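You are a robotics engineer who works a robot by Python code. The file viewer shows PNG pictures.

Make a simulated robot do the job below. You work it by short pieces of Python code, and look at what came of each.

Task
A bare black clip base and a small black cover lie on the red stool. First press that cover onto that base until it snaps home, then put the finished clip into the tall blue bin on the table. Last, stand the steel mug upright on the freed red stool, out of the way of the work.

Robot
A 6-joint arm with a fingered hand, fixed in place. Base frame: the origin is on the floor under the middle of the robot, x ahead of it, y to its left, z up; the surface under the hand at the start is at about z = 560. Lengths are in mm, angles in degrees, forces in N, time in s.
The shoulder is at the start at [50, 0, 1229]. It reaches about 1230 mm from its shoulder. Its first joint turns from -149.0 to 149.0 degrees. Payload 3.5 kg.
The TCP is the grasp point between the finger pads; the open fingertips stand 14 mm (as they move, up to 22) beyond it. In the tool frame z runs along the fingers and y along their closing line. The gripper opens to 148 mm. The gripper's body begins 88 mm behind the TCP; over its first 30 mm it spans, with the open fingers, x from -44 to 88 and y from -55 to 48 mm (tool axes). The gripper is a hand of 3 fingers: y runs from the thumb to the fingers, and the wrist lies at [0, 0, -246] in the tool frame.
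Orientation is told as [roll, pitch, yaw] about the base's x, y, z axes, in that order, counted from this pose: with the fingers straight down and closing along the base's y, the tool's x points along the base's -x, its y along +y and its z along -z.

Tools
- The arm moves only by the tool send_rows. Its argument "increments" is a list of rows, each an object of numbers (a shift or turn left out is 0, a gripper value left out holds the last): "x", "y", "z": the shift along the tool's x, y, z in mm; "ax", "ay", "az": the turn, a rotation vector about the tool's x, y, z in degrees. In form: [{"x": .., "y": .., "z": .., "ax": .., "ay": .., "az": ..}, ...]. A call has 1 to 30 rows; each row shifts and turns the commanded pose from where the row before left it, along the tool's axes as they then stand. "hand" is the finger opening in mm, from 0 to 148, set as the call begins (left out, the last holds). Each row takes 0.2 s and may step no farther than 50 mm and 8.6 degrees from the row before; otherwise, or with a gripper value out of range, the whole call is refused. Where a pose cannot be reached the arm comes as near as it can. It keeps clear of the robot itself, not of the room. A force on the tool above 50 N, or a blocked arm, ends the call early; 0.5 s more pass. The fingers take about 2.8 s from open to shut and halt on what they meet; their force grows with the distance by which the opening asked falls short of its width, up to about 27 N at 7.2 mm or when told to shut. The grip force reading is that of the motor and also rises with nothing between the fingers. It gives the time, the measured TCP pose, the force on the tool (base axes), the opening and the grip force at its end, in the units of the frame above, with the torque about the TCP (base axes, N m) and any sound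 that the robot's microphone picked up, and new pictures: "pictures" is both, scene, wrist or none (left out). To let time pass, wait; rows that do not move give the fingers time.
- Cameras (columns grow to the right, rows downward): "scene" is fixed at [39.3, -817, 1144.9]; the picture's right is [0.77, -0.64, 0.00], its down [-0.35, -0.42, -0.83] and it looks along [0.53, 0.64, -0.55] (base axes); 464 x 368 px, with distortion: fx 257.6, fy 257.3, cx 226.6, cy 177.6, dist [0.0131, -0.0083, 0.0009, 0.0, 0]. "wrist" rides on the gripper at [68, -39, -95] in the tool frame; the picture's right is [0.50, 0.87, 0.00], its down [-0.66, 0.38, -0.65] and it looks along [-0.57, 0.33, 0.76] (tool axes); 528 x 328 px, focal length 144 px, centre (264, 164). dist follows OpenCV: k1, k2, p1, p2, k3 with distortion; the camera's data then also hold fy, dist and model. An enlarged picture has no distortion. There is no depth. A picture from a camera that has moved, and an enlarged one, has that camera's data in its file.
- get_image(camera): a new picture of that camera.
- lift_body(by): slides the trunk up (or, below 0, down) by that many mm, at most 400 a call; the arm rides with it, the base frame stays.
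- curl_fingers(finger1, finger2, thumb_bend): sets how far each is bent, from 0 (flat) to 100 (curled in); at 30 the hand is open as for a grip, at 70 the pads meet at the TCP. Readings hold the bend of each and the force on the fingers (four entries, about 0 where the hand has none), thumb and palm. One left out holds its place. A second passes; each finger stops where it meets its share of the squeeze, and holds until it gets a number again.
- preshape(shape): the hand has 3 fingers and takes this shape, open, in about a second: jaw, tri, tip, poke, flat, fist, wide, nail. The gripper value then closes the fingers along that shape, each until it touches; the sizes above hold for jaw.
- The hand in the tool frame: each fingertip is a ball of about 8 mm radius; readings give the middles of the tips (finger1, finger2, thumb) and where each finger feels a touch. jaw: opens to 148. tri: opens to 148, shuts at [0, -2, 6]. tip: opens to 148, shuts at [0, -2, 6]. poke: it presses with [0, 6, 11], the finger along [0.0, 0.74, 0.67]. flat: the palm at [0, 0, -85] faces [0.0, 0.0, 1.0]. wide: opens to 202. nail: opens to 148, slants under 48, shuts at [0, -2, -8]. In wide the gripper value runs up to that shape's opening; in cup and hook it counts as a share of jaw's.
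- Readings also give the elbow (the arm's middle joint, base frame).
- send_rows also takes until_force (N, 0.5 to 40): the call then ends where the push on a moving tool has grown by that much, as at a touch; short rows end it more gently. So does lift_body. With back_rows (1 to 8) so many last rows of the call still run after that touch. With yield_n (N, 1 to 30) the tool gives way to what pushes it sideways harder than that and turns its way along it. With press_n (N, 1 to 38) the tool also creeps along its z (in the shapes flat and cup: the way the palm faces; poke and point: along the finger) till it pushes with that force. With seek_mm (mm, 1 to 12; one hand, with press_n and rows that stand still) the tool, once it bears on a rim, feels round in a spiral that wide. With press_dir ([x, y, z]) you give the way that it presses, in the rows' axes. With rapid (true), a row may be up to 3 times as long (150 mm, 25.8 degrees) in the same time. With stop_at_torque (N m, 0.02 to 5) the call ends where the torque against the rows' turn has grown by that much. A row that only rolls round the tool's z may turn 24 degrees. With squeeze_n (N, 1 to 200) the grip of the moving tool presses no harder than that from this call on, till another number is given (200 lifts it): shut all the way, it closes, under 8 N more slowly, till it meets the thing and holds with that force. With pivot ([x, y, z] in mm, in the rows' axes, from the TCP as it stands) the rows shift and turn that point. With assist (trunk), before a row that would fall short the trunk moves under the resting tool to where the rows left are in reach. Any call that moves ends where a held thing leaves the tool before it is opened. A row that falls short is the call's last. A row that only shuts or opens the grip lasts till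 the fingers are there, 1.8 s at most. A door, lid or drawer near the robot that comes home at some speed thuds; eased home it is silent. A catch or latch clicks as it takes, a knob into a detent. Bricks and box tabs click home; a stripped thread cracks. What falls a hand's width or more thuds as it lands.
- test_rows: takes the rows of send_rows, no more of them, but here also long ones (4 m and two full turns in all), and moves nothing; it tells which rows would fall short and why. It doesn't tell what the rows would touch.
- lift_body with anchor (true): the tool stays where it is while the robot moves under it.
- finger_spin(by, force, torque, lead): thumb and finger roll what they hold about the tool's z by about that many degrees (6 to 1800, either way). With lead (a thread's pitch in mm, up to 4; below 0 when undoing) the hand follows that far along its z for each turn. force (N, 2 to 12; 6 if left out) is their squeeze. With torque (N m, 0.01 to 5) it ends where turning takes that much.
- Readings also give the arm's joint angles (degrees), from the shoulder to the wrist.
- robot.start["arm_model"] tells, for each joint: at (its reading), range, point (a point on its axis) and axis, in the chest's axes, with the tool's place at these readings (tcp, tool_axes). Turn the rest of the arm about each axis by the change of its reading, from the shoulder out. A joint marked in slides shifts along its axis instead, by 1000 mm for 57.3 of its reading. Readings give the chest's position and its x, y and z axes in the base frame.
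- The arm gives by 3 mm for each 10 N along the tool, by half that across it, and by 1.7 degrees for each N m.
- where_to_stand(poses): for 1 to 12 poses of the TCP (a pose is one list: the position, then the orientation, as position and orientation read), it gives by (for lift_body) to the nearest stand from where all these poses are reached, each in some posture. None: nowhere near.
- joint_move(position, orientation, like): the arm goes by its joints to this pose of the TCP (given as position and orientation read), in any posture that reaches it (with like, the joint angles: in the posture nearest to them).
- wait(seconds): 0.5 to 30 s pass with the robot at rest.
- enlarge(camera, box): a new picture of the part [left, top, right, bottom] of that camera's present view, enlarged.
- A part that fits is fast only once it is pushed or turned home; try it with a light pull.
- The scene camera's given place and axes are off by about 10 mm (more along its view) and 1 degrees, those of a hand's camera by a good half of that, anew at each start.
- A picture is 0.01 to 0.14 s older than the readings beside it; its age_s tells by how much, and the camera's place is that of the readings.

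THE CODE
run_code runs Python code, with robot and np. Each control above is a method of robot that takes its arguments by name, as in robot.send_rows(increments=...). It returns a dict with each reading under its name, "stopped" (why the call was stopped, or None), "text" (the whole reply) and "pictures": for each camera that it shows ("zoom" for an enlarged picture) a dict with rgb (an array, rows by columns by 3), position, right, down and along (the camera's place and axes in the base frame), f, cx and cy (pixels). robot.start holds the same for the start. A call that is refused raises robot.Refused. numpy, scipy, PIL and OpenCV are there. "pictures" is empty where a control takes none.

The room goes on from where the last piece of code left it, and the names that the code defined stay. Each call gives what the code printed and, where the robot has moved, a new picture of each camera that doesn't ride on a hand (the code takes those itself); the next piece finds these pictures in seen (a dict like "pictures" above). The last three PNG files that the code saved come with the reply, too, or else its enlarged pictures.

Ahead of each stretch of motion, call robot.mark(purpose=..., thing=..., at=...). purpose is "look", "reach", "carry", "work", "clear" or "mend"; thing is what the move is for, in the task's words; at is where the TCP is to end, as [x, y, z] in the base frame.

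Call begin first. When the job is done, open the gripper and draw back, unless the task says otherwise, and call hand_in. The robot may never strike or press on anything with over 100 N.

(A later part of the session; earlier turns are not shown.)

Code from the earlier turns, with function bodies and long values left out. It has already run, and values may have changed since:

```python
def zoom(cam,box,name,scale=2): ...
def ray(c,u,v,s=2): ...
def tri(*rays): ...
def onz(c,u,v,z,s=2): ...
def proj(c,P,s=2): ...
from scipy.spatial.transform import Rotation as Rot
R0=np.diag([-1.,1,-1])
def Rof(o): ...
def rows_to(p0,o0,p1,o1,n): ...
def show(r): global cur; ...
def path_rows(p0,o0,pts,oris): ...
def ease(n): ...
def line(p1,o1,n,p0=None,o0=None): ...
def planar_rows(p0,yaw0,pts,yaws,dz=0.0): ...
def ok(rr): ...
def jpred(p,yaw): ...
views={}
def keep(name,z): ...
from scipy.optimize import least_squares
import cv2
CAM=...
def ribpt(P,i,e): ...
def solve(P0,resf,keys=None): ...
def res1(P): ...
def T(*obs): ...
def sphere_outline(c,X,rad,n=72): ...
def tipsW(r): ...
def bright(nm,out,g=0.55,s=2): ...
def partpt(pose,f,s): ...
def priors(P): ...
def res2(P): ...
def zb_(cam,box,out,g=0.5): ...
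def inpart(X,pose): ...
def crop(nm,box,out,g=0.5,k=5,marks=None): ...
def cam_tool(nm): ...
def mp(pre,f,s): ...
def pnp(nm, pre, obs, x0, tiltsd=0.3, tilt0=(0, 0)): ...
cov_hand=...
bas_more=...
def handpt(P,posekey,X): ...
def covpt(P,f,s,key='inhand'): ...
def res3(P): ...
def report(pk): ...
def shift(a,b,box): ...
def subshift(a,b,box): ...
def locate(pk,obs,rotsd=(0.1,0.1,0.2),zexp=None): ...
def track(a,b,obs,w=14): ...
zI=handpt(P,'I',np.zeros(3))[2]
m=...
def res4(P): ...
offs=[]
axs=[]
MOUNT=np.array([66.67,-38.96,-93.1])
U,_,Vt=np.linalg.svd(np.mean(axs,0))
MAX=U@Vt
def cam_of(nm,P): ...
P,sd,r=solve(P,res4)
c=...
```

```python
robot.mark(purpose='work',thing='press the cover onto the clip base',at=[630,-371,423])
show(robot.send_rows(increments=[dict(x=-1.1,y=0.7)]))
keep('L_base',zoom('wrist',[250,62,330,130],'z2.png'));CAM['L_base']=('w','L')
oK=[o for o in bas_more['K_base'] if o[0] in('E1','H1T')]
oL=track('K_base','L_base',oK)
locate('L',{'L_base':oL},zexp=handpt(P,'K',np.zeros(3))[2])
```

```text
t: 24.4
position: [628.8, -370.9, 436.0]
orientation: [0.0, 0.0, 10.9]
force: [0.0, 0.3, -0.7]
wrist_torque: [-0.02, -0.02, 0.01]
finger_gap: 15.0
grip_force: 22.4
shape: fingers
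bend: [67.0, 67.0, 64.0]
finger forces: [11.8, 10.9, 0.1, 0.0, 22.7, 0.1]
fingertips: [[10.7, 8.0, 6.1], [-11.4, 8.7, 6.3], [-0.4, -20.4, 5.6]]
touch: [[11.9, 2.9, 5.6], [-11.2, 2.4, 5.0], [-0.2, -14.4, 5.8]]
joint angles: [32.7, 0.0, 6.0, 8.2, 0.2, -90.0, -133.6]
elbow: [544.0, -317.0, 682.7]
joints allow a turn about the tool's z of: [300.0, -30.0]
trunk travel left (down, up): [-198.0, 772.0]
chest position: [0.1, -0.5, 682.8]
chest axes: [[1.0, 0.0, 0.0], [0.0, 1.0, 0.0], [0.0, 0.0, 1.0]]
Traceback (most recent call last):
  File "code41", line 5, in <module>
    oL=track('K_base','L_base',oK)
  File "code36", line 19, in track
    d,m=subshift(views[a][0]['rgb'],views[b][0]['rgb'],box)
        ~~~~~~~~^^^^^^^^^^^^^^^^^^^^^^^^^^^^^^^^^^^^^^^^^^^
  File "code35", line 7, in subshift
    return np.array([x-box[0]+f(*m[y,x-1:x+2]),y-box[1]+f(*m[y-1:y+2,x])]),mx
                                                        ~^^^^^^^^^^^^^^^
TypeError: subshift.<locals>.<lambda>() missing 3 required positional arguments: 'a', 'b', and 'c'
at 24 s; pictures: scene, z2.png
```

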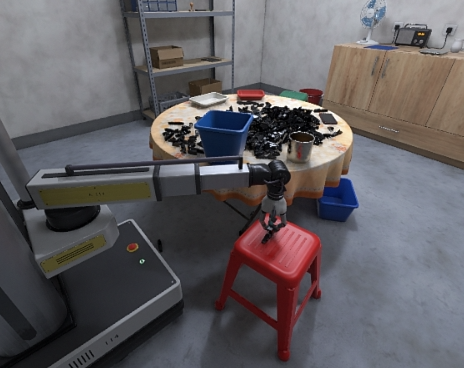

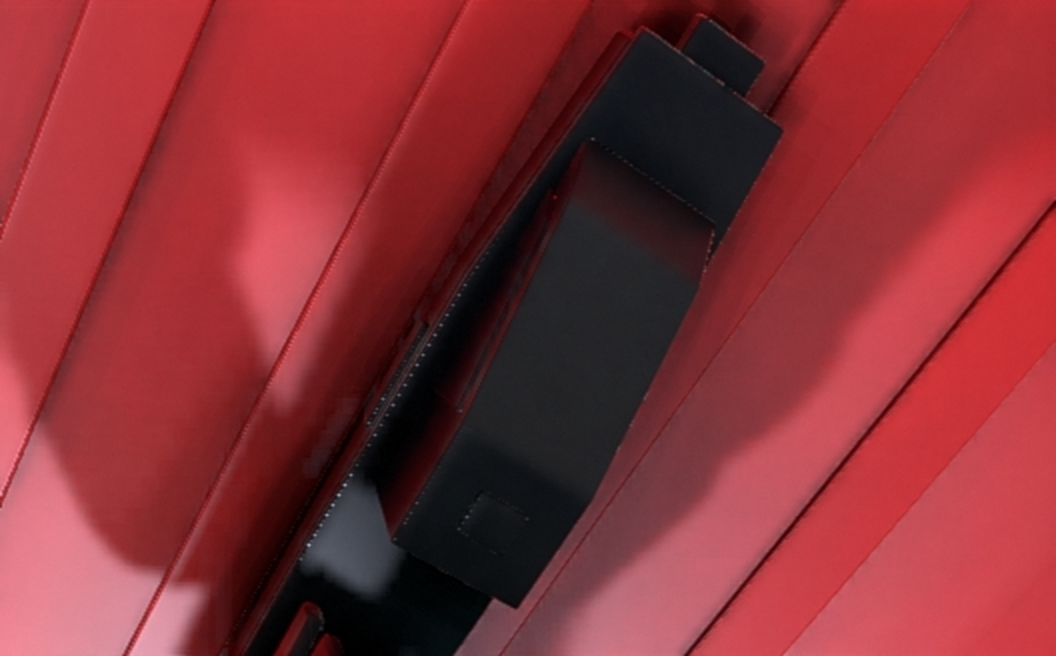

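```python
def subshift(a,b,box,sr=20):
    A=cv2.cvtColor(a,cv2.COLOR_RGB2GRAY).astype(np.float32)**0.5;B=cv2.cvtColor(b,cv2.COLOR_RGB2GRAY).astype(np.float32)**0.5
    B=cv2.copyMakeBorder(B,sr,sr,sr,sr,cv2.BORDER_REPLICATE)
    t=A[box[1]:box[3],box[0]:box[2]];S_=B[box[1]:box[1]+t.shape[0]+2*sr,box[0]:box[0]+t.shape[1]+2*sr]
    m=cv2.matchTemplate(S_,t,cv2.TM_CCOEFF_NORMED);_,mx,_,(x,y)=cv2.minMaxLoc(m[1:-1,1:-1]);x+=1;y+=1
    f=lambda a,b,c:0.5*(a-c)/(a-2*b+c)
    return np.array([x-sr+f(*m[y,x-1:x+2]),y-sr+f(*m[y-1:y+2,x])]),mx
oL=track('K_base','L_base',oK)
zK=handpt(P,'K',np.zeros(3))[2]
print(views['K_base'][0]['cx'],views['L_base'][0]['cx'],views['K_base'][0]['cy'],views['L_base'][0]['cy'])
locate('L',{'L_base':oL},zexp=zK)
```

```text
E1 -1 [ 1.63 -6.03] 0.967
E1 1 [ 2.48 -5.26] 0.973
H1T -1 [ 0.3 -1.2] 0.971
H1T 1 [ 0.47 -1.86] 0.994
138.6 138.6 492.0 492.0
pose corr [-0.62 -0.67  1.08  0.   -0.04 -0.02] [0.07 0.13 0.23 0.1  0.1  0.11] rms 0.8700904029432708 TCP [ 628.18 -371.57  437.08]
hole [-0.86 -0.16 40.4 ]
near bottom [-18.84  -0.59  22.39]
far bottom [25.16 -0.89 21.43]
at 24 s; pictures: none, as the robot has not moved
```

```python
show(robot.send_rows(increments=[dict(x=-0.8,y=0.3)]))
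keep('M_base',zoom('wrist',[250,62,330,130],'z2.png'));CAM['M_base']=('w','M')
oM=track('K_base','M_base',oK)
locate('M',{'M_base':oM},zexp=zK)
R_=Rot.from_euler('xyz',P['inhand'][3:],degrees=True).as_matrix()
e=inpart(handpt(P,'M',R_@np.array([0,0,21.])+P['inhand'][:3]),P['base'])
if abs(e[0])<0.9 and abs(e[1])<0.9:
    show(robot.lift_body(by=-17,until_force=5))
    keep('N_all',zoom('wrist',[235,85,335,185],'z1.png'));CAM['N_all']=('w','N');bright('N_all','z1.png',0.55)
    views['Nsc']=(zb_('scene',[256,220,286,248],'w.png',0.55),None);CAM['Nsc']=('s',None)
```

```text
t: 25.0
position: [629.3, -370.1, 436.6]
orientation: [0.0, 0.0, 10.9]
force: [0.1, -0.5, -0.7]
wrist_torque: [0.0, 0.0, 0.01]
finger_gap: 15.0
grip_force: 22.6
shape: fingers
bend: [67.0, 67.0, 64.0]
finger forces: [11.8, 10.9, 0.0, 0.0, 22.7, 0.0]
fingertips: [[10.7, 8.0, 6.1], [-11.4, 8.7, 6.3], [-0.4, -20.4, 5.6]]
touch: [[10.7, 3.8, 6.1], [-11.3, 2.2, 5.4], [0.0, -15.4, 6.0]]
joint angles: [32.6, 0.0, 6.0, 8.2, 0.2, -90.0, -133.5]
elbow: [544.0, -317.0, 682.7]
joints allow a turn about the tool's z of: [300.0, -30.0]
trunk travel left (down, up): [-198.0, 772.0]
chest position: [0.1, -0.5, 682.8]
chest axes: [[1.0, 0.0, 0.0], [0.0, 1.0, 0.0], [0.0, 0.0, 1.0]]
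E1 -1 [  2.01 -22.42] 0.683
E1 1 [  4.09 -20.36] 0.98
H1T -1 [ 4.02 -8.46] 0.921
H1T 1 [  0.32 -12.48] 0.988
pose corr [-0.4  -1.2   0.68  0.04 -0.03 -0.21] [0.09 0.2  0.25 0.1  0.1  0.17] rms 1.4978891557420562 TCP [ 628.9  -371.3   437.28]
hole [-0.1  -0.05 40.59]
near bottom [-18.09  -0.41  22.58]
far bottom [25.91 -0.85 21.62]
t: 26.6
position: [629.3, -369.8, 425.0]
orientation: [-0.1, -0.1, 10.8]
force: [-0.5, 0.7, 8.4]
wrist_torque: [-0.1, 0.03, 0.04]
finger_gap: 16.3
grip_force: 9.8
shape: fingers
bend: [67.0, 67.0, 65.0]
finger forces: [5.3, 4.9, 0.0, 0.0, 9.9, 0.1]
fingertips: [[10.4, 9.3, 7.1], [-10.7, 8.7, 6.4], [-1.0, -21.2, 8.1]]
touch: [[10.5, 3.0, 6.9], [-10.6, 2.4, 7.7], [-0.7, -15.5, 8.0]]
joint angles: [32.6, 0.0, 6.0, 8.1, 0.0, -89.9, -133.4]
elbow: [549.2, -315.1, 671.3]
trunk travel left (down, up): [-187.0, 783.0]
chest position: [0.0, -0.0, 670.9]
chest axes: [[1.0, 0.0001, 0.0005], [-0.0001, 1.0, -0.0003], [-0.0005, 0.0003, 1.0]]
stopped: the force on the tool changed by as much as was asked; the commanded pose is now the measured one
at 27 s; pictures: scene, z2.png, z1.png, w.png
```

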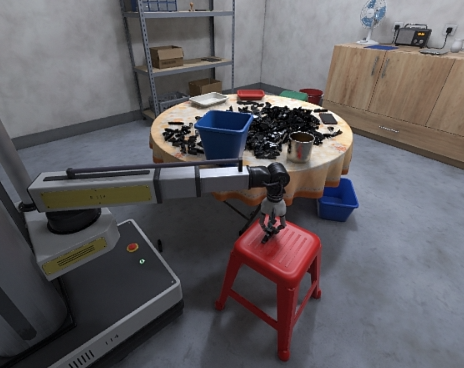

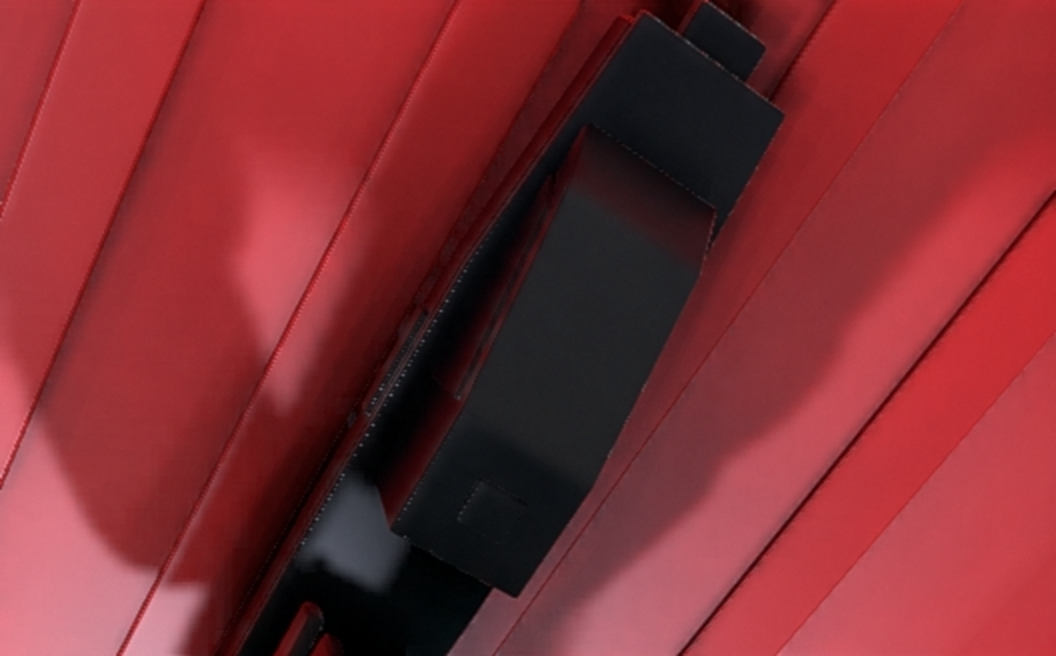

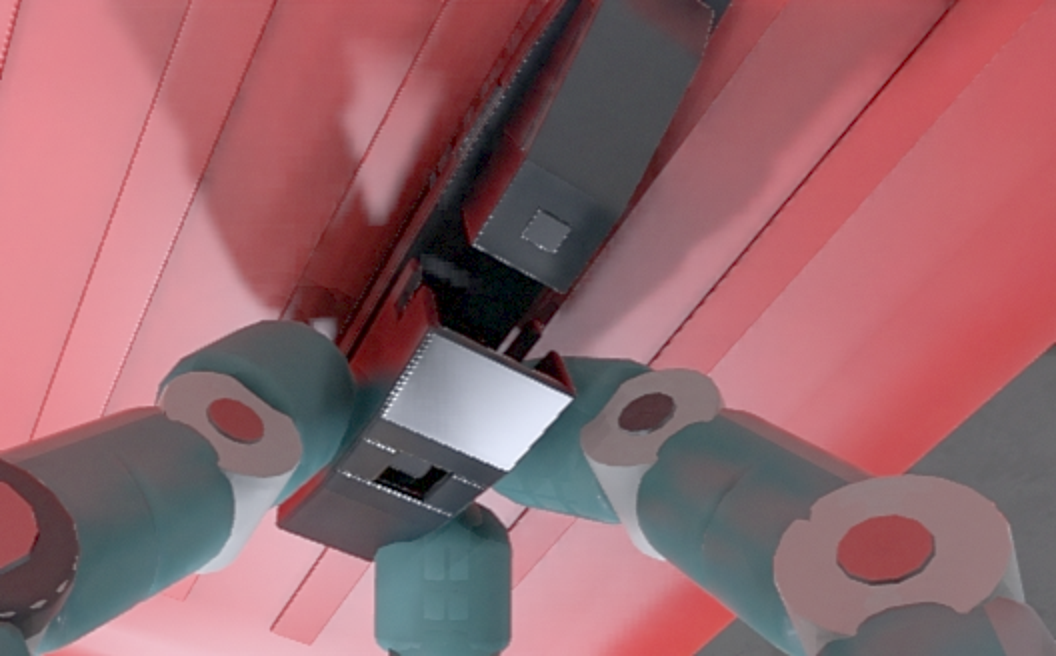

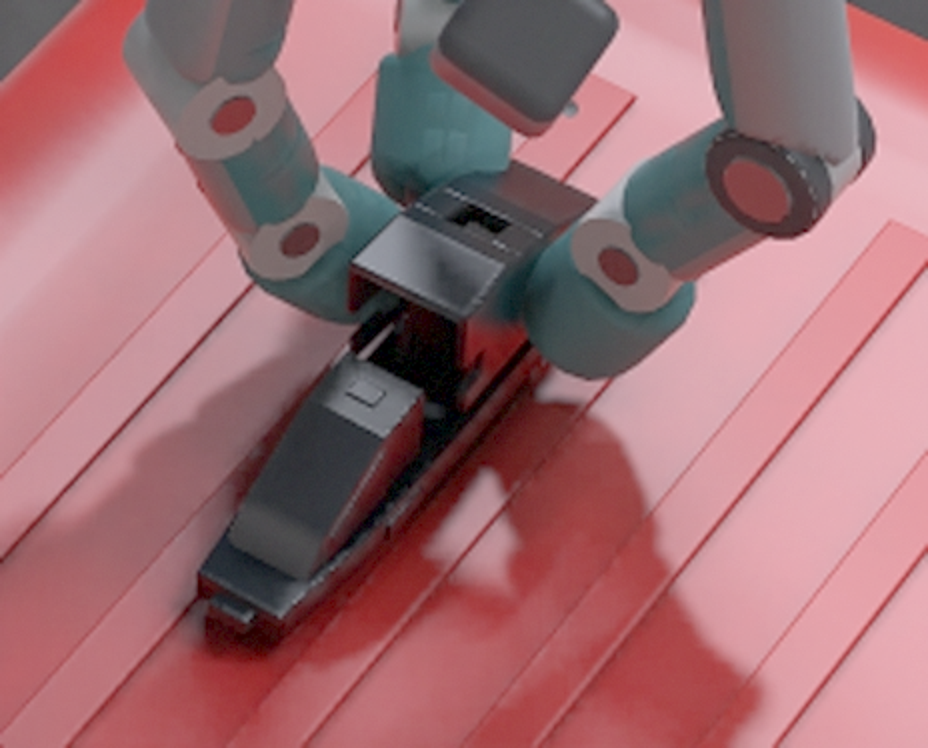

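```python
keep('N_cover',zoom('wrist',[240,118,310,178],'z1.png'));CAM['N_cover']=('w','N');bright('N_cover','z1.png',0.5)
views['Nsc2']=(zb_('scene',[263,223,277,239],'w.png',0.5),None);CAM['Nsc2']=('s',None)
```

```text
at 27 s; pictures: z1.png, w.png
```

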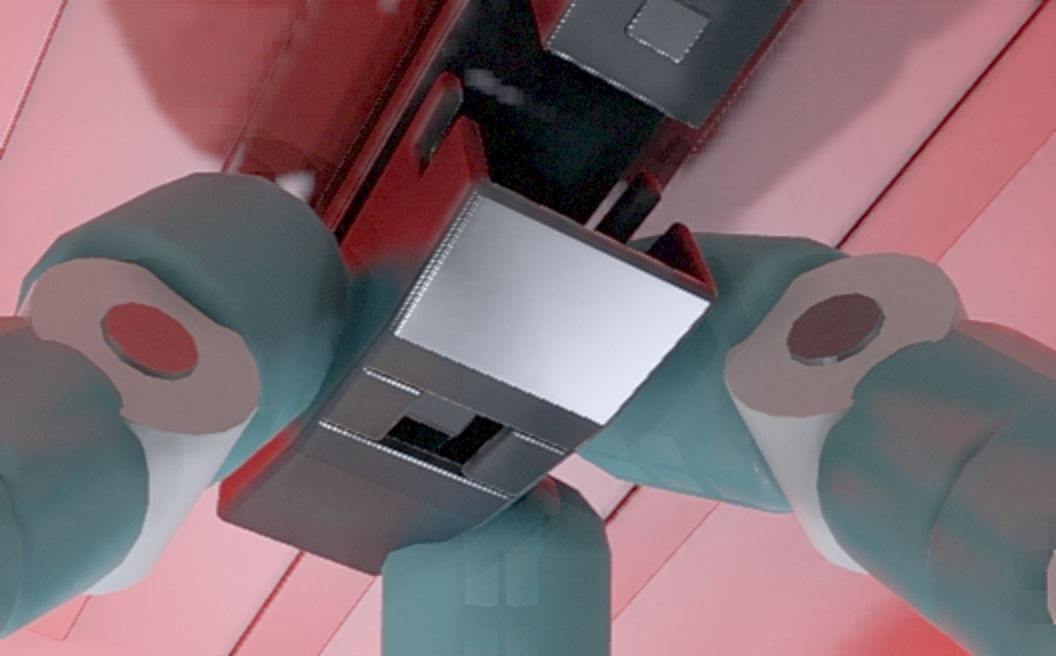

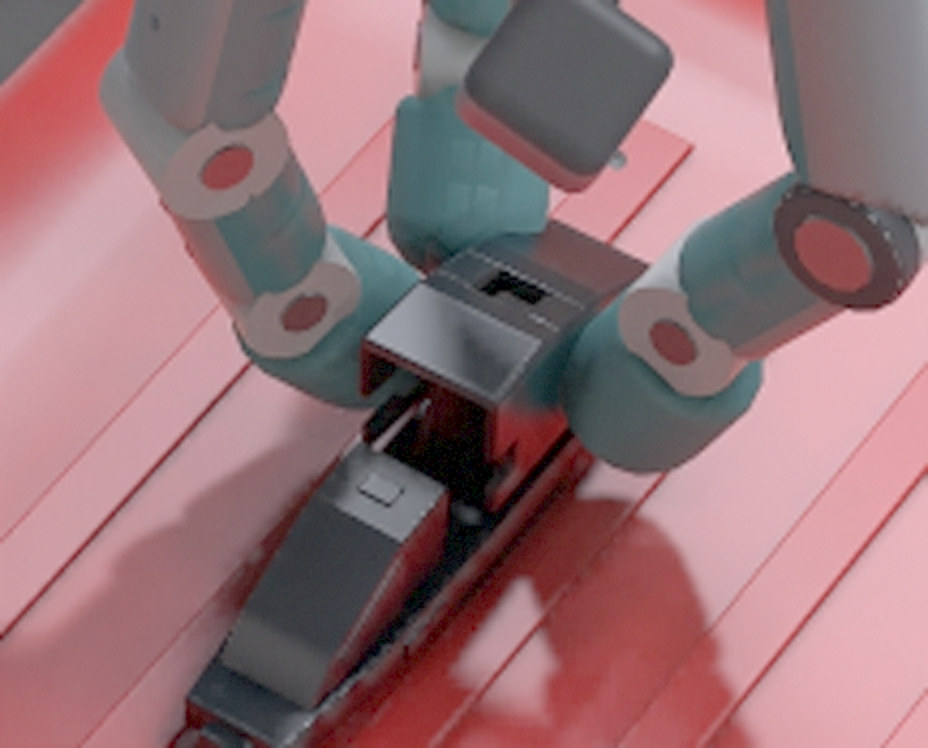

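```python
def cam_tool(nm):
    z=views[nm][0];R=MAX@Rot.from_rotvec(np.radians(P['w'][3:])).as_matrix()
    return dict(position=MOUNT+P['w'][:3],right=R[:,0],down=R[:,1],along=R[:,2],f=z['f'],cx=z['cx'],cy=z['cy'])
def rel(covview,covobs,baseobs):
    xc,s,rm=pnp(covview,'c_',covobs,P['inhand'],tiltsd=10);print('cover',xc,s,rm)
    def res(x):
        R=Rot.from_euler('xyz',x[3:],degrees=True).as_matrix();r=[]
        for n,o in baseobs.items():
            c=cam_tool(n);r+=[(np.array(proj(c,R0@(R@mp('b_',f,s)+x[:3])))-p)/1.5 for f,s,p in o]
        return np.concatenate(r+[x[3:5]/2.0])
    r=least_squares(res,np.array([-2,-3,-29,0,0,1.5]));xb=r.x;print('base',xb,np.sqrt(np.mean(r.fun**2)))
    Rb=Rot.from_euler('xyz',xb[3:],degrees=True).as_matrix();Rc=Rot.from_euler('xyz',xc[3:],degrees=True).as_matrix()
    print('hole in base',Rb.T@(Rc@np.array([0,0,21.])+xc[:3]-xb[:3]),'tilt',Rot.from_matrix(Rb.T@Rc).as_euler('xyz',degrees=True))
rel('N_cover',[('N',-1,(481,182)),('N',1,(718,298)),('F',-1,(217,516)),('K1',-1,(391,333)),('K1',1,(607,427)),('H1',-1,(425,391)),('H1',1,(508,424)),('H2',-1,(380,439)),('H2',1,(464,473))],
 {'N_cover':[('H1T',-1,(544,48)),('H1T',1,(696,130)),('PT2',1,(455,438))],'N_all':[('H1T',-1,(471,244)),('H1T',1,(564,294)),('H1N',-1,(525,156)),('H1N',1,(622,215))]})
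```

```text
cover [ -3.15  -4.29 -21.4   -1.19   3.2    1.01] [0.31 0.23 0.36 0.4  0.28 0.18] 0.9874653089145246
base [ -3.93  -4.42 -29.3    1.35   1.12   2.  ] 1.0449497846022158
hole in base [ 1.39  1.19 28.87] tilt [-2.51  2.05 -1.04]
at 27 s; pictures: none, as the robot has not moved
```

```python
show(robot.curl_fingers(finger1=68.5,finger2=68.5,thumb_bend=67))
show(robot.lift_body(by=-7,until_force=14))
keep('O_cover',zoom('wrist',[240,108,310,178],'z1.png'));CAM['O_cover']=('w','O');bright('O_cover','z1.png',0.5)
views['Osc']=(zb_('scene',[256,220,286,248],'w.png',0.5),None);CAM['Osc']=('s',None)
```

```text
t: 27.6
position: [629.3, -369.9, 424.7]
orientation: [0.0, -0.1, 10.8]
force: [-0.3, 0.6, 5.3]
mean force: [0.1, 0.16, 7.1]
wrist_torque: [-0.04, 0.02, 0.03]
finger_gap: 14.5
grip_force: 28.0
shape: fingers
bend: [67.0, 67.0, 66.0]
finger forces: [14.1, 14.1, 0.0, 0.1, 27.7, 0.0]
fingertips: [[11.0, 8.8, 6.2], [-10.9, 8.3, 5.7], [0.0, -19.6, 7.5]]
touch: [[9.9, 4.3, 5.4], [-9.9, 3.3, 7.5], [0.6, -14.8, 7.6]]
joint angles: [32.6, 0.0, 6.0, 8.1, 0.1, -89.9, -133.5]
elbow: [549.2, -315.1, 671.3]
trunk travel left (down, up): [-187.0, 783.0]
chest position: [0.2, -0.1, 670.8]
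chest axes: [[1.0, 0.0, 0.0002], [0.0, 1.0, -0.0001], [-0.0002, 0.0001, 1.0]]
t: 28.6
position: [629.6, -370.0, 423.3]
orientation: [-0.2, -0.2, 10.8]
force: [0.8, -0.8, 13.8]
wrist_torque: [-0.15, -0.03, -0.01]
finger_gap: 14.5
grip_force: 29.9
shape: fingers
bend: [68.0, 67.0, 65.0]
finger forces: [14.5, 15.1, 0.0, 0.0, 31.0, 0.0]
fingertips: [[11.0, 8.8, 6.2], [-10.4, 7.9, 6.0], [-0.3, -19.2, 7.1]]
touch: [[9.5, 3.7, 6.3], [-10.8, 3.0, 6.4], [0.1, -14.5, 7.2]]
joint angles: [32.5, 0.0, 6.0, 8.1, 0.0, -89.8, -133.4]
elbow: [545.5, -314.1, 668.1]
trunk travel left (down, up): [-184.0, 786.0]
chest position: [-1.7, -0.2, 668.1]
chest axes: [[1.0, 0.0001, 0.0008], [-0.0001, 1.0, -0.0005], [-0.0008, 0.0005, 1.0]]
stopped: the force on the tool changed by as much as was asked; the commanded pose is now the measured one
at 29 s; pictures: scene, z1.png, w.png
```

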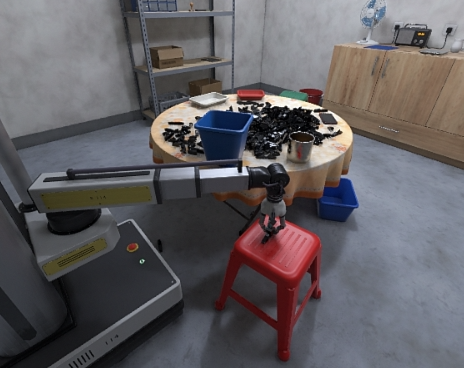

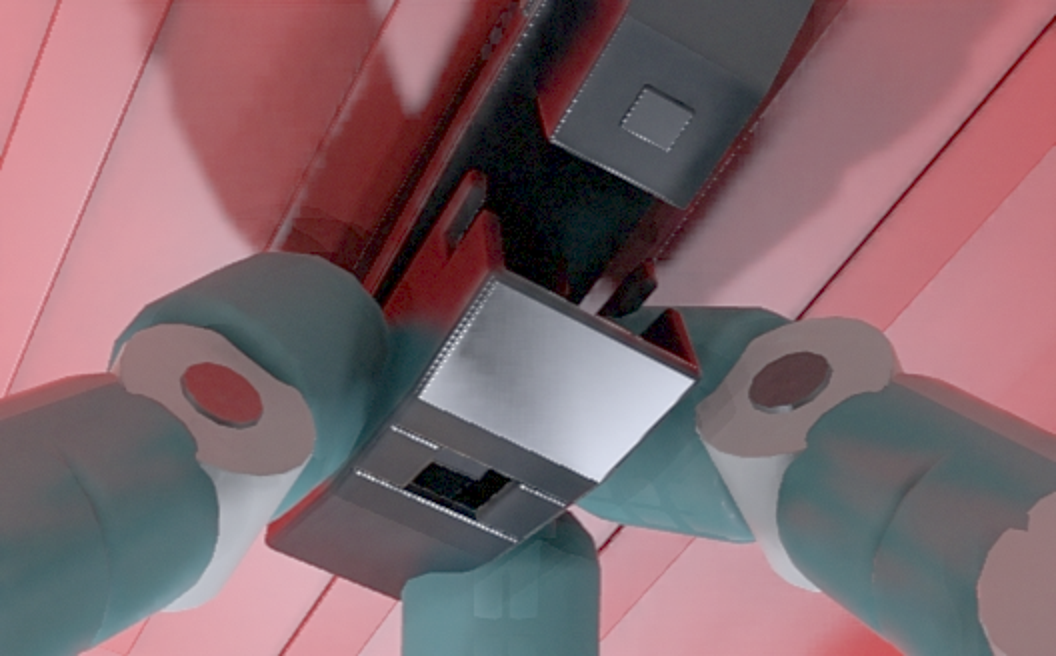

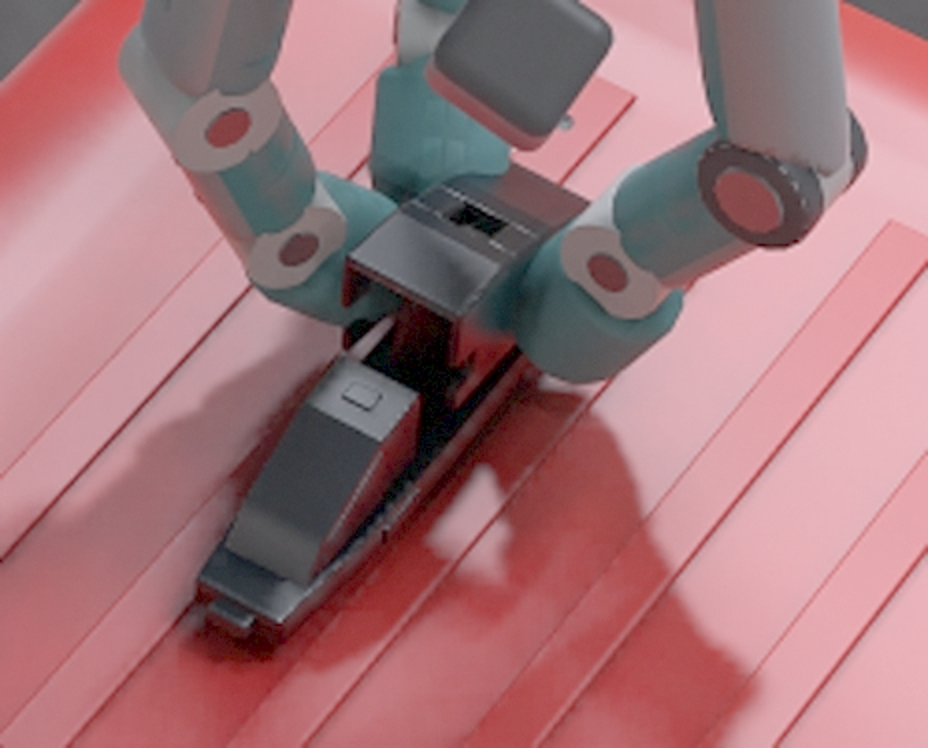

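```python
rel('O_cover',[('N',-1,(499,268)),('N',1,(701,377)),('F',-1,(266,540)),('K1',-1,(417,398)),('K1',1,(600,484)),('H1',-1,(442,447)),('H1',1,(514,479)),('H2',-1,(402,489)),('H2',1,(473,519))],
 {'O_cover':[('H1T',-1,(550,139)),('H1T',1,(684,210)),('H1N',-1,(627,13)),('H1N',1,(768,97)),('H1B',-1,(537,96)),('PT2',1,(474,483))]})
keep('O_base',zoom('wrist',[240,55,340,150],'z1.png'));CAM['O_base']=('w','O');bright('O_base','z1.png',0.45)
keep('O_z',zoom('wrist',[252,120,294,164],'z2.png'));CAM['O_z']=('w','O');bright('O_z','z2.png',0.4)
views['Osc2']=(zb_('scene',[264,225,276,238],'w.png',0.4),None);CAM['Osc2']=('s',None)
```

```text
cover [ -3.57  -3.19 -19.17   0.91   4.67  -0.19] [0.35 0.26 0.41 0.46 0.31 0.21] 1.2088769891757376
base [ -2.46  -2.95 -26.99   3.25  -3.28   1.51] 1.438357891079796
hole in base [ 2.22  1.03 28.65] tilt [-2.46  7.84 -2.16]
at 29 s; pictures: z1.png, z2.png, w.png
```

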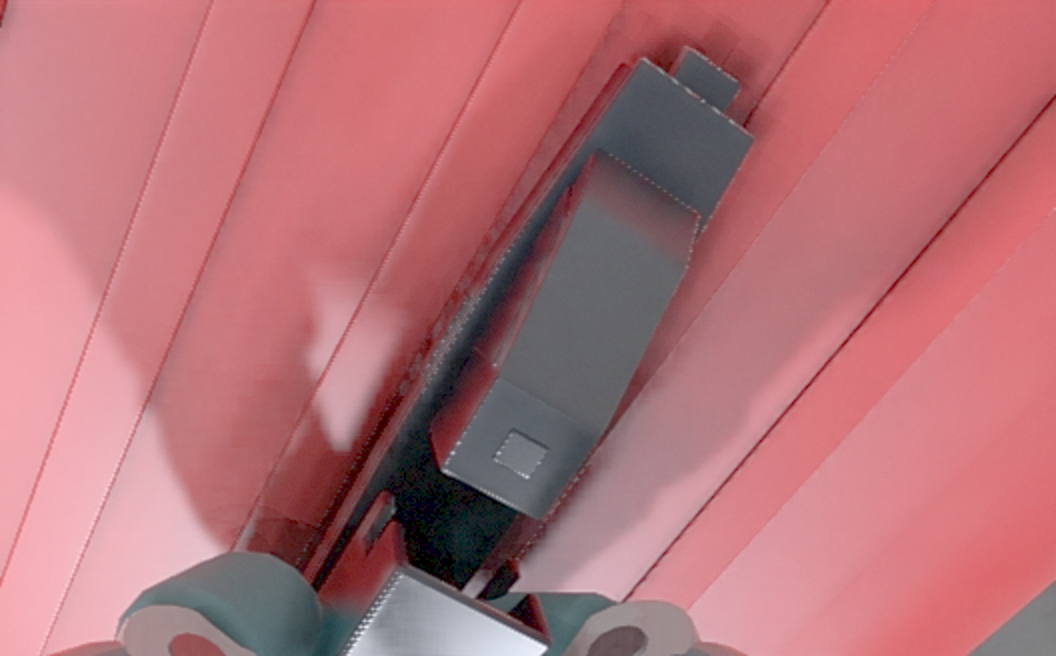

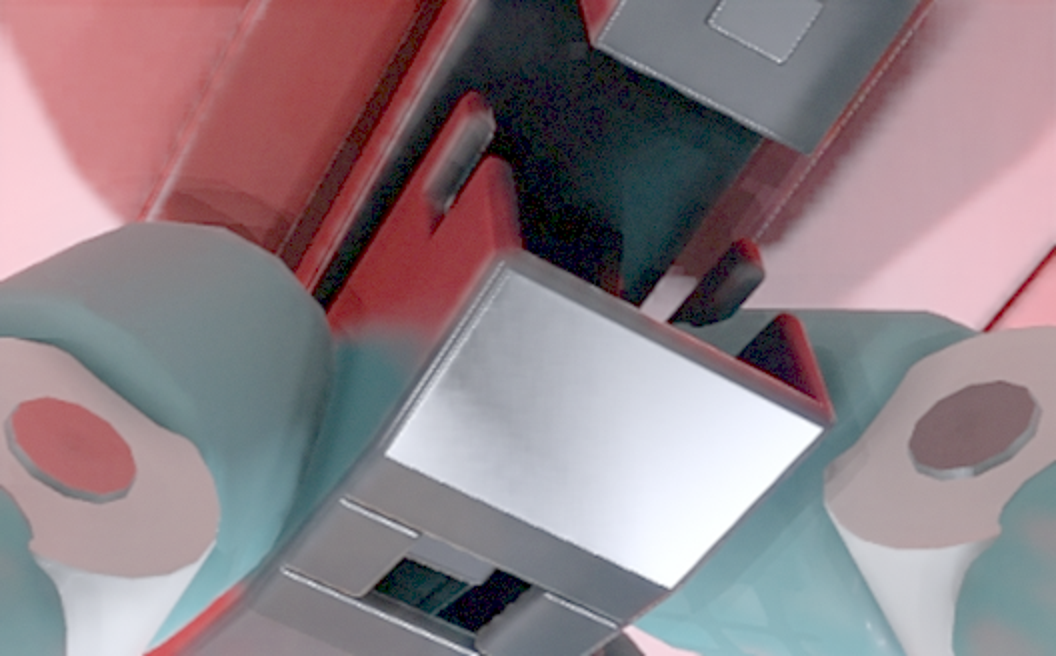

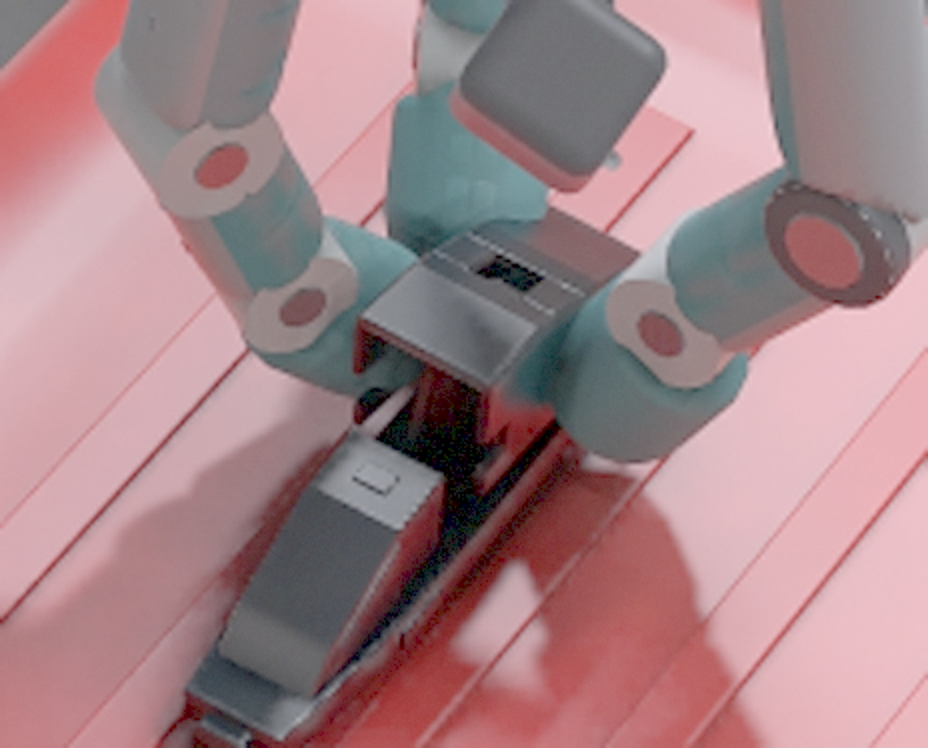

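```python
def X6(x,p): return Rot.from_euler('xyz',x[3:],degrees=True).as_matrix()@np.array(p,float)+x[:3]
def relfit(pk,cobs,bobs,flat=(1.5,0.3,0.3),zexp=None):
    key='pose_'+pk;Q=dict(P);Q[key]=np.zeros(6)
    b0=np.array([P['base'][0],P['base'][1],P['stool'][2],0,0,P['base'][2]])
    Q['B6']=b0.copy();Q['C6']=b0+np.array([0,0,8,0,0,0])
    def res(Q):
        r=[]
        for obs,k,pre in((cobs,'C6','c_'),(bobs,'B6','b_')):
            for n,o in obs.items():
                c=cam_of(n,Q);r+=[(np.array(proj(c,X6(Q[k],mp(pre,f,s))))-p)/(1.5 if CAM[n][0]=='w' else 2.0) for f,s,p in o]
        r+=[Q[key][:3]/1.2,Q[key][3:]/0.12,[Q['B6'][3]/flat[0],Q['B6'][4]/flat[1],(Q['B6'][2]-b0[2])/flat[2]]]
        return np.concatenate(r)
    Q,s,r=solve(Q,res,[key,'B6','C6'])
    B,C=Q['B6'],Q['C6'];Rb=Rot.from_euler('xyz',B[3:],degrees=True).as_matrix();Rc=Rot.from_euler('xyz',C[3:],degrees=True).as_matrix()
    print('rms',np.sqrt(np.mean(r.fun**2)),'hand',handpt(Q,pk,np.zeros(3)),'base',B,s['B6'],'cover',C,s['C6'])
    for nm,p in(('hole',[0,0,21]),('hole near rim',mp('c_','H1',0)),('near bottom',[-18,0,3]),('far bottom',[26,0,2])): print(nm,Rb.T@(X6(C,p)-B[:3]))
    print('tilt',Rot.from_matrix(Rb.T@Rc).as_euler('xyz',degrees=True))
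    return Q
cO={'O_cover':[('N',-1,(499,268)),('N',1,(701,377)),('F',-1,(266,540)),('K1',-1,(417,398)),('K1',1,(600,484)),('H1',-1,(442,447)),('H1',1,(514,479)),('H2',-1,(402,489)),('H2',1,(473,519))],
'Osc':[('N',1,(346,256)),('N',-1,(463,320)),('K1',1,(398,208)),('K1',-1,(503,265)),('F',1,(518,163))]}
bO={'O_cover':[('H1T',-1,(550,139)),('H1T',1,(684,210)),('H1N',-1,(627,13)),('H1N',1,(768,97)),('PT2',1,(474,483))],
'O_z':[('PT2',1,(482,586))],
'O_base':[('E1',-1,(643,57)),('E1',1,(754,139)),('H1T',-1,(441,470)),('H1T',1,(539,521))],
'Osc':[('E1',1,(197,578)),('E1',-1,(278,621)),('H1T',1,(345,355)),('H1T',-1,(419,392)),('H1N',1,(308,400)),('H1N',-1,(382,441))]}
QO=relfit('O',cO,bO)
cN={'N_cover':[('N',-1,(481,182)),('N',1,(718,298)),('F',-1,(217,516)),('K1',-1,(391,333)),('K1',1,(607,427)),('H1',-1,(425,391)),('H1',1,(508,424)),('H2',-1,(380,439)),('H2',1,(464,473))],
'Nsc':[('N',1,(351,262)),('N',-1,(467,322)),('K1',1,(402,211)),('K1',-1,(507,265)),('F',1,(519,158))]}
bN={'N_cover':[('H1T',-1,(544,48)),('H1T',1,(696,130)),('PT2',1,(455,438))],'N_all':[('H1T',-1,(471,244)),('H1T',1,(564,294)),('H1N',-1,(525,156)),('H1N',1,(622,215))],
'Nsc':[('E1',1,(199,573)),('E1',-1,(281,616)),('H1T',1,(349,354)),('H1T',-1,(424,391)),('H1N',1,(311,398)),('H1N',-1,(385,438))]}
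QN=relfit('N',cN,bN)
```

```text
rms 1.1639239810850552 hand [ 629.27 -369.95  423.68] base [ 626.17 -374.76  396.18    0.3    -0.11   13.08] [0.32 0.43 0.28 0.74 0.23 0.28] cover [ 626.36 -374.07  404.74    0.41    4.43   10.39] [0.42 0.39 0.49 0.55 0.3  0.28]
hole [ 2.01  0.56 29.49]
hole near rim [-1.4   0.72 30.4 ]
near bottom [-17.33   1.51  12.96]
far bottom [26.41 -0.56  8.5 ]
tilt [ 0.11  4.52 -2.71]
rms 0.9523659988978281 hand [ 629.28 -370.16  426.23] base [ 627.2  -375.02  396.14    0.64   -0.16   12.33] [0.34 0.5  0.29 0.92 0.28 0.31] cover [ 626.96 -375.02  405.03   -1.11    3.04   11.73] [0.4  0.34 0.48 0.42 0.28 0.22]
hole [ 0.96  0.78 29.84]
hole near rim [-2.47  0.83 30.67]
near bottom [-18.01   0.44  12.88]
far bottom [25.86 -0.08  9.43]
tilt [-1.75  3.19 -0.64]
at 29 s; pictures: none, as the robot has not moved
```

```python
robot.mark(purpose='mend',thing='recentre the cover on the clip base',at=[627.5,-371,428])
show(robot.lift_body(by=5))
keep('Q_cover',zoom('wrist',[240,108,310,178],'z1.png'));CAM['Q_cover']=('w','Q');bright('Q_cover','z1.png',0.5)
keep('Q_base',zoom('wrist',[240,55,340,150],'z2.png'));CAM['Q_base']=('w','Q');bright('Q_base','z2.png',0.45)
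views['Qsc']=(zb_('scene',[256,220,286,248],'w.png',0.5),None);CAM['Qsc']=('s',None)
```

```text
t: 29.5
position: [629.6, -370.3, 428.8]
orientation: [0.1, -0.2, 10.9]
force: [-0.5, -0.1, -0.2]
wrist_torque: [-0.01, -0.03, 0.04]
finger_gap: 14.6
grip_force: 27.7
shape: fingers
bend: [67.0, 67.0, 65.0]
finger forces: [13.5, 14.4, 0.0, 0.0, 28.0, 0.1]
fingertips: [[11.0, 8.8, 6.2], [-10.4, 7.9, 6.0], [-0.3, -19.2, 7.1]]
touch: [[10.2, 4.8, 6.1], [-9.7, 3.1, 6.2], [0.2, -15.0, 6.7]]
joint angles: [32.6, 0.0, 6.0, 8.1, 0.1, -90.0, -133.5]
elbow: [545.1, -316.9, 674.5]
trunk travel left (down, up): [-189.0, 781.0]
chest position: [0.3, -0.3, 673.5]
chest axes: [[1.0, -0.0001, 0.0], [0.0001, 1.0, 0.0], [0.0, 0.0, 1.0]]
at 30 s; pictures: scene, z1.png, z2.png, w.png
```

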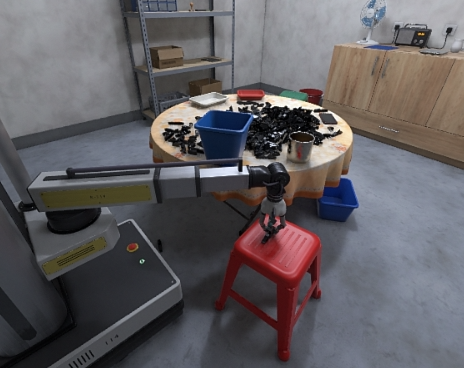

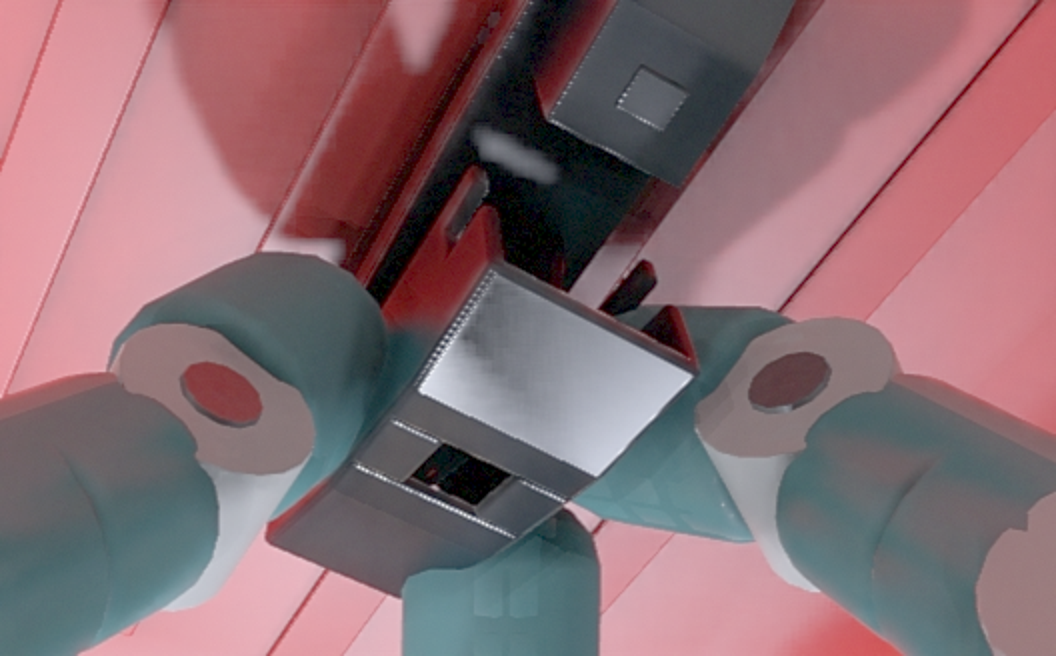

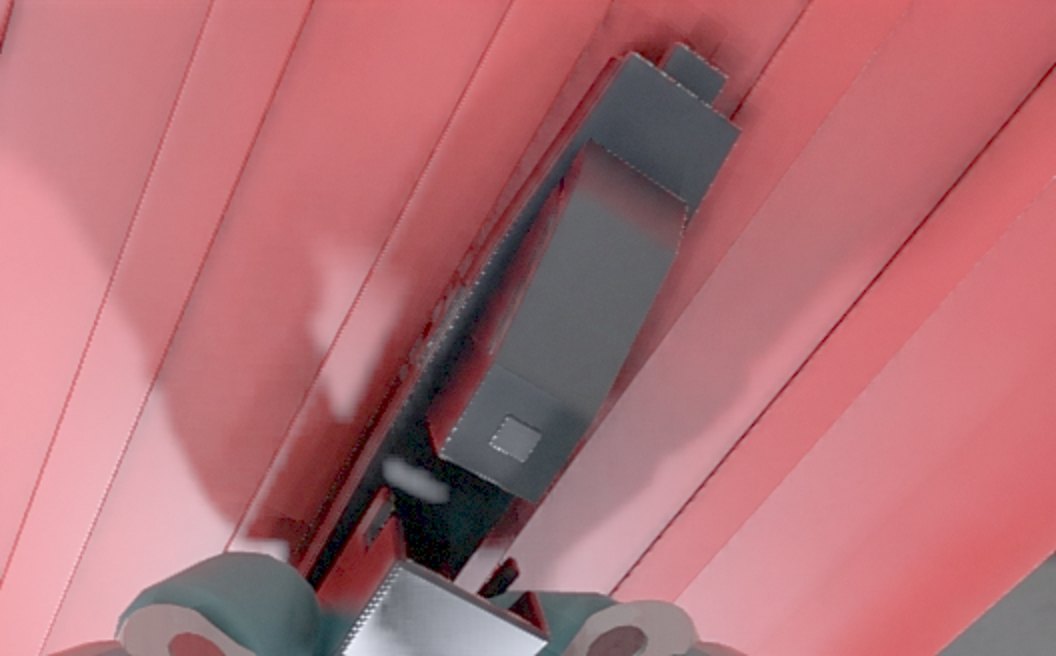

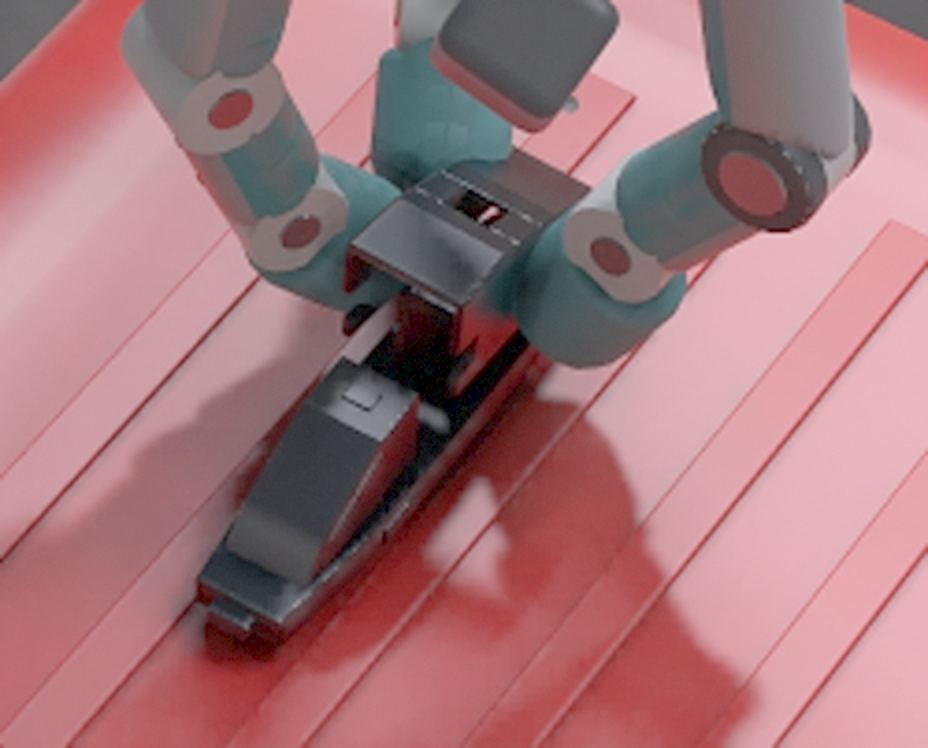

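```python
cQ={'Q_cover':[('N',-1,(494,260)),('N',1,(698,371)),('F',-1,(266,538)),('K1',-1,(415,391)),('K1',1,(599,478)),('H1',-1,(442,441)),('H1',1,(514,474)),('H2',-1,(402,483)),('H2',1,(473,514))],
'Qsc':[('N',1,(349,245)),('N',-1,(462,309)),('K1',1,(402,195)),('K1',-1,(506,251)),('F',1,(520,151))]}
bQ={'Q_cover':[('H1T',-1,(550,119)),('H1T',1,(679,189)),('H1N',1,(758,80))],
'Q_base':[('E1',-1,(634,52)),('E1',1,(742,130)),('H1T',-1,(440,455)),('H1T',1,(535,504)),('H1N',-1,(494,364)),('H1N',1,(592,421))],
'Qsc':[('E1',1,(197,579)),('E1',-1,(278,621)),('H1T',1,(345,356)),('H1T',-1,(419,393)),('H1N',1,(308,400)),('H1N',-1,(382,441))]}
QQ=relfit('Q',cQ,bQ)
```

```text
rms 0.9038726207160186 hand [ 629.09 -370.1   427.23] base [ 626.07 -375.39  396.26   -0.63   -0.08   12.78] [0.35 0.48 0.29 0.79 0.27 0.34] cover [ 626.24 -374.    407.58    1.18    4.14   10.78] [0.42 0.39 0.53 0.56 0.3  0.25]
hole [ 2.02  0.48 32.26]
hole near rim [-1.4   0.57 33.15]
near bottom [-17.23   1.7   15.65]
far bottom [26.55  0.24 11.4 ]
tilt [ 1.8   4.24 -1.95]
at 30 s; pictures: none, as the robot has not moved
```

```python
show(robot.send_rows(increments=[dict(x=2.3,y=-0.7,az=-1.9)]))
def snap3(k):
    keep(k+'_cover',zoom('wrist',[240,108,310,178],'z1.png'));CAM[k+'_cover']=('w',k);bright(k+'_cover','z1.png',0.5)
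    keep(k+'_base',zoom('wrist',[240,55,340,150],'z2.png'));CAM[k+'_base']=('w',k);bright(k+'_base','z2.png',0.45)
    views[k+'sc']=(zb_('scene',[256,220,286,248],'w.png',0.5),None);CAM[k+'sc']=('s',None)
def trk(a,b,D):
    out={}
    for n,o in D.items():
        m=b+n[1:];out[m]=[]
        for f,s,(u,v) in o:
            x,y=int(u/2),int(v/2);w=12;d,q=subshift(views[n][0]['rgb'],views[m][0]['rgb'],(max(x-w,0),max(y-w,0),x+w,y+w))
            if q>0.85: out[m].append((f,s,(u+2*d[0],v+2*d[1])))
            else: print('lost',m,f,s,round(q,2))
    return out
snap3('R')
cR,bR=trk('Q','R',cQ),trk('Q','R',bQ)
QR=relfit('R',cR,bR)
```

```text
t: 30.1
position: [627.8, -372.0, 428.5]
orientation: [0.1, 0.0, 12.6]
force: [0.0, 0.6, -0.7]
wrist_torque: [-0.02, -0.02, -0.01]
finger_gap: 14.6
grip_force: 27.7
shape: fingers
bend: [67.0, 67.0, 65.0]
finger forces: [13.6, 14.3, 0.0, 0.0, 27.8, 0.1]
fingertips: [[11.0, 8.8, 6.2], [-10.4, 7.9, 6.0], [-0.3, -19.2, 7.1]]
touch: [[9.4, 4.1, 5.8], [-10.4, 2.9, 6.1], [0.2, -14.5, 7.2]]
joint angles: [32.7, 0.0, 6.0, 8.1, 0.2, -90.0, -135.3]
elbow: [543.1, -315.9, 673.3]
joints allow a turn about the tool's z of: [300.0, -30.0]
trunk travel left (down, up): [-189.0, 781.0]
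chest position: [0.3, -0.3, 673.6]
chest axes: [[1.0, 0.0, 0.0], [0.0, 1.0, 0.0], [0.0, 0.0, 1.0]]
lost R_cover H1T -1 0.64
lost R_base H1T -1 0.68
rms 3.8406340149397957 hand [ 627.33 -371.51  429.59] base [ 625.45 -374.12  396.04    1.3    -0.19   13.98] [0.42 0.71 0.3  1.14 0.3  0.55] cover [ 625.17 -374.92  408.94    1.11    3.97   12.3 ] [0.49 0.43 0.58 0.58 0.34 0.24]
hole [ 1.08 -0.38 33.85]
hole near rim [-2.33 -0.27 34.74]
near bottom [-18.16   0.15  17.2 ]
far bottom [25.64 -1.21 13.03]
tilt [-0.21  4.12 -1.77]
at 30 s; pictures: scene, z1.png, z2.png, w.png
```

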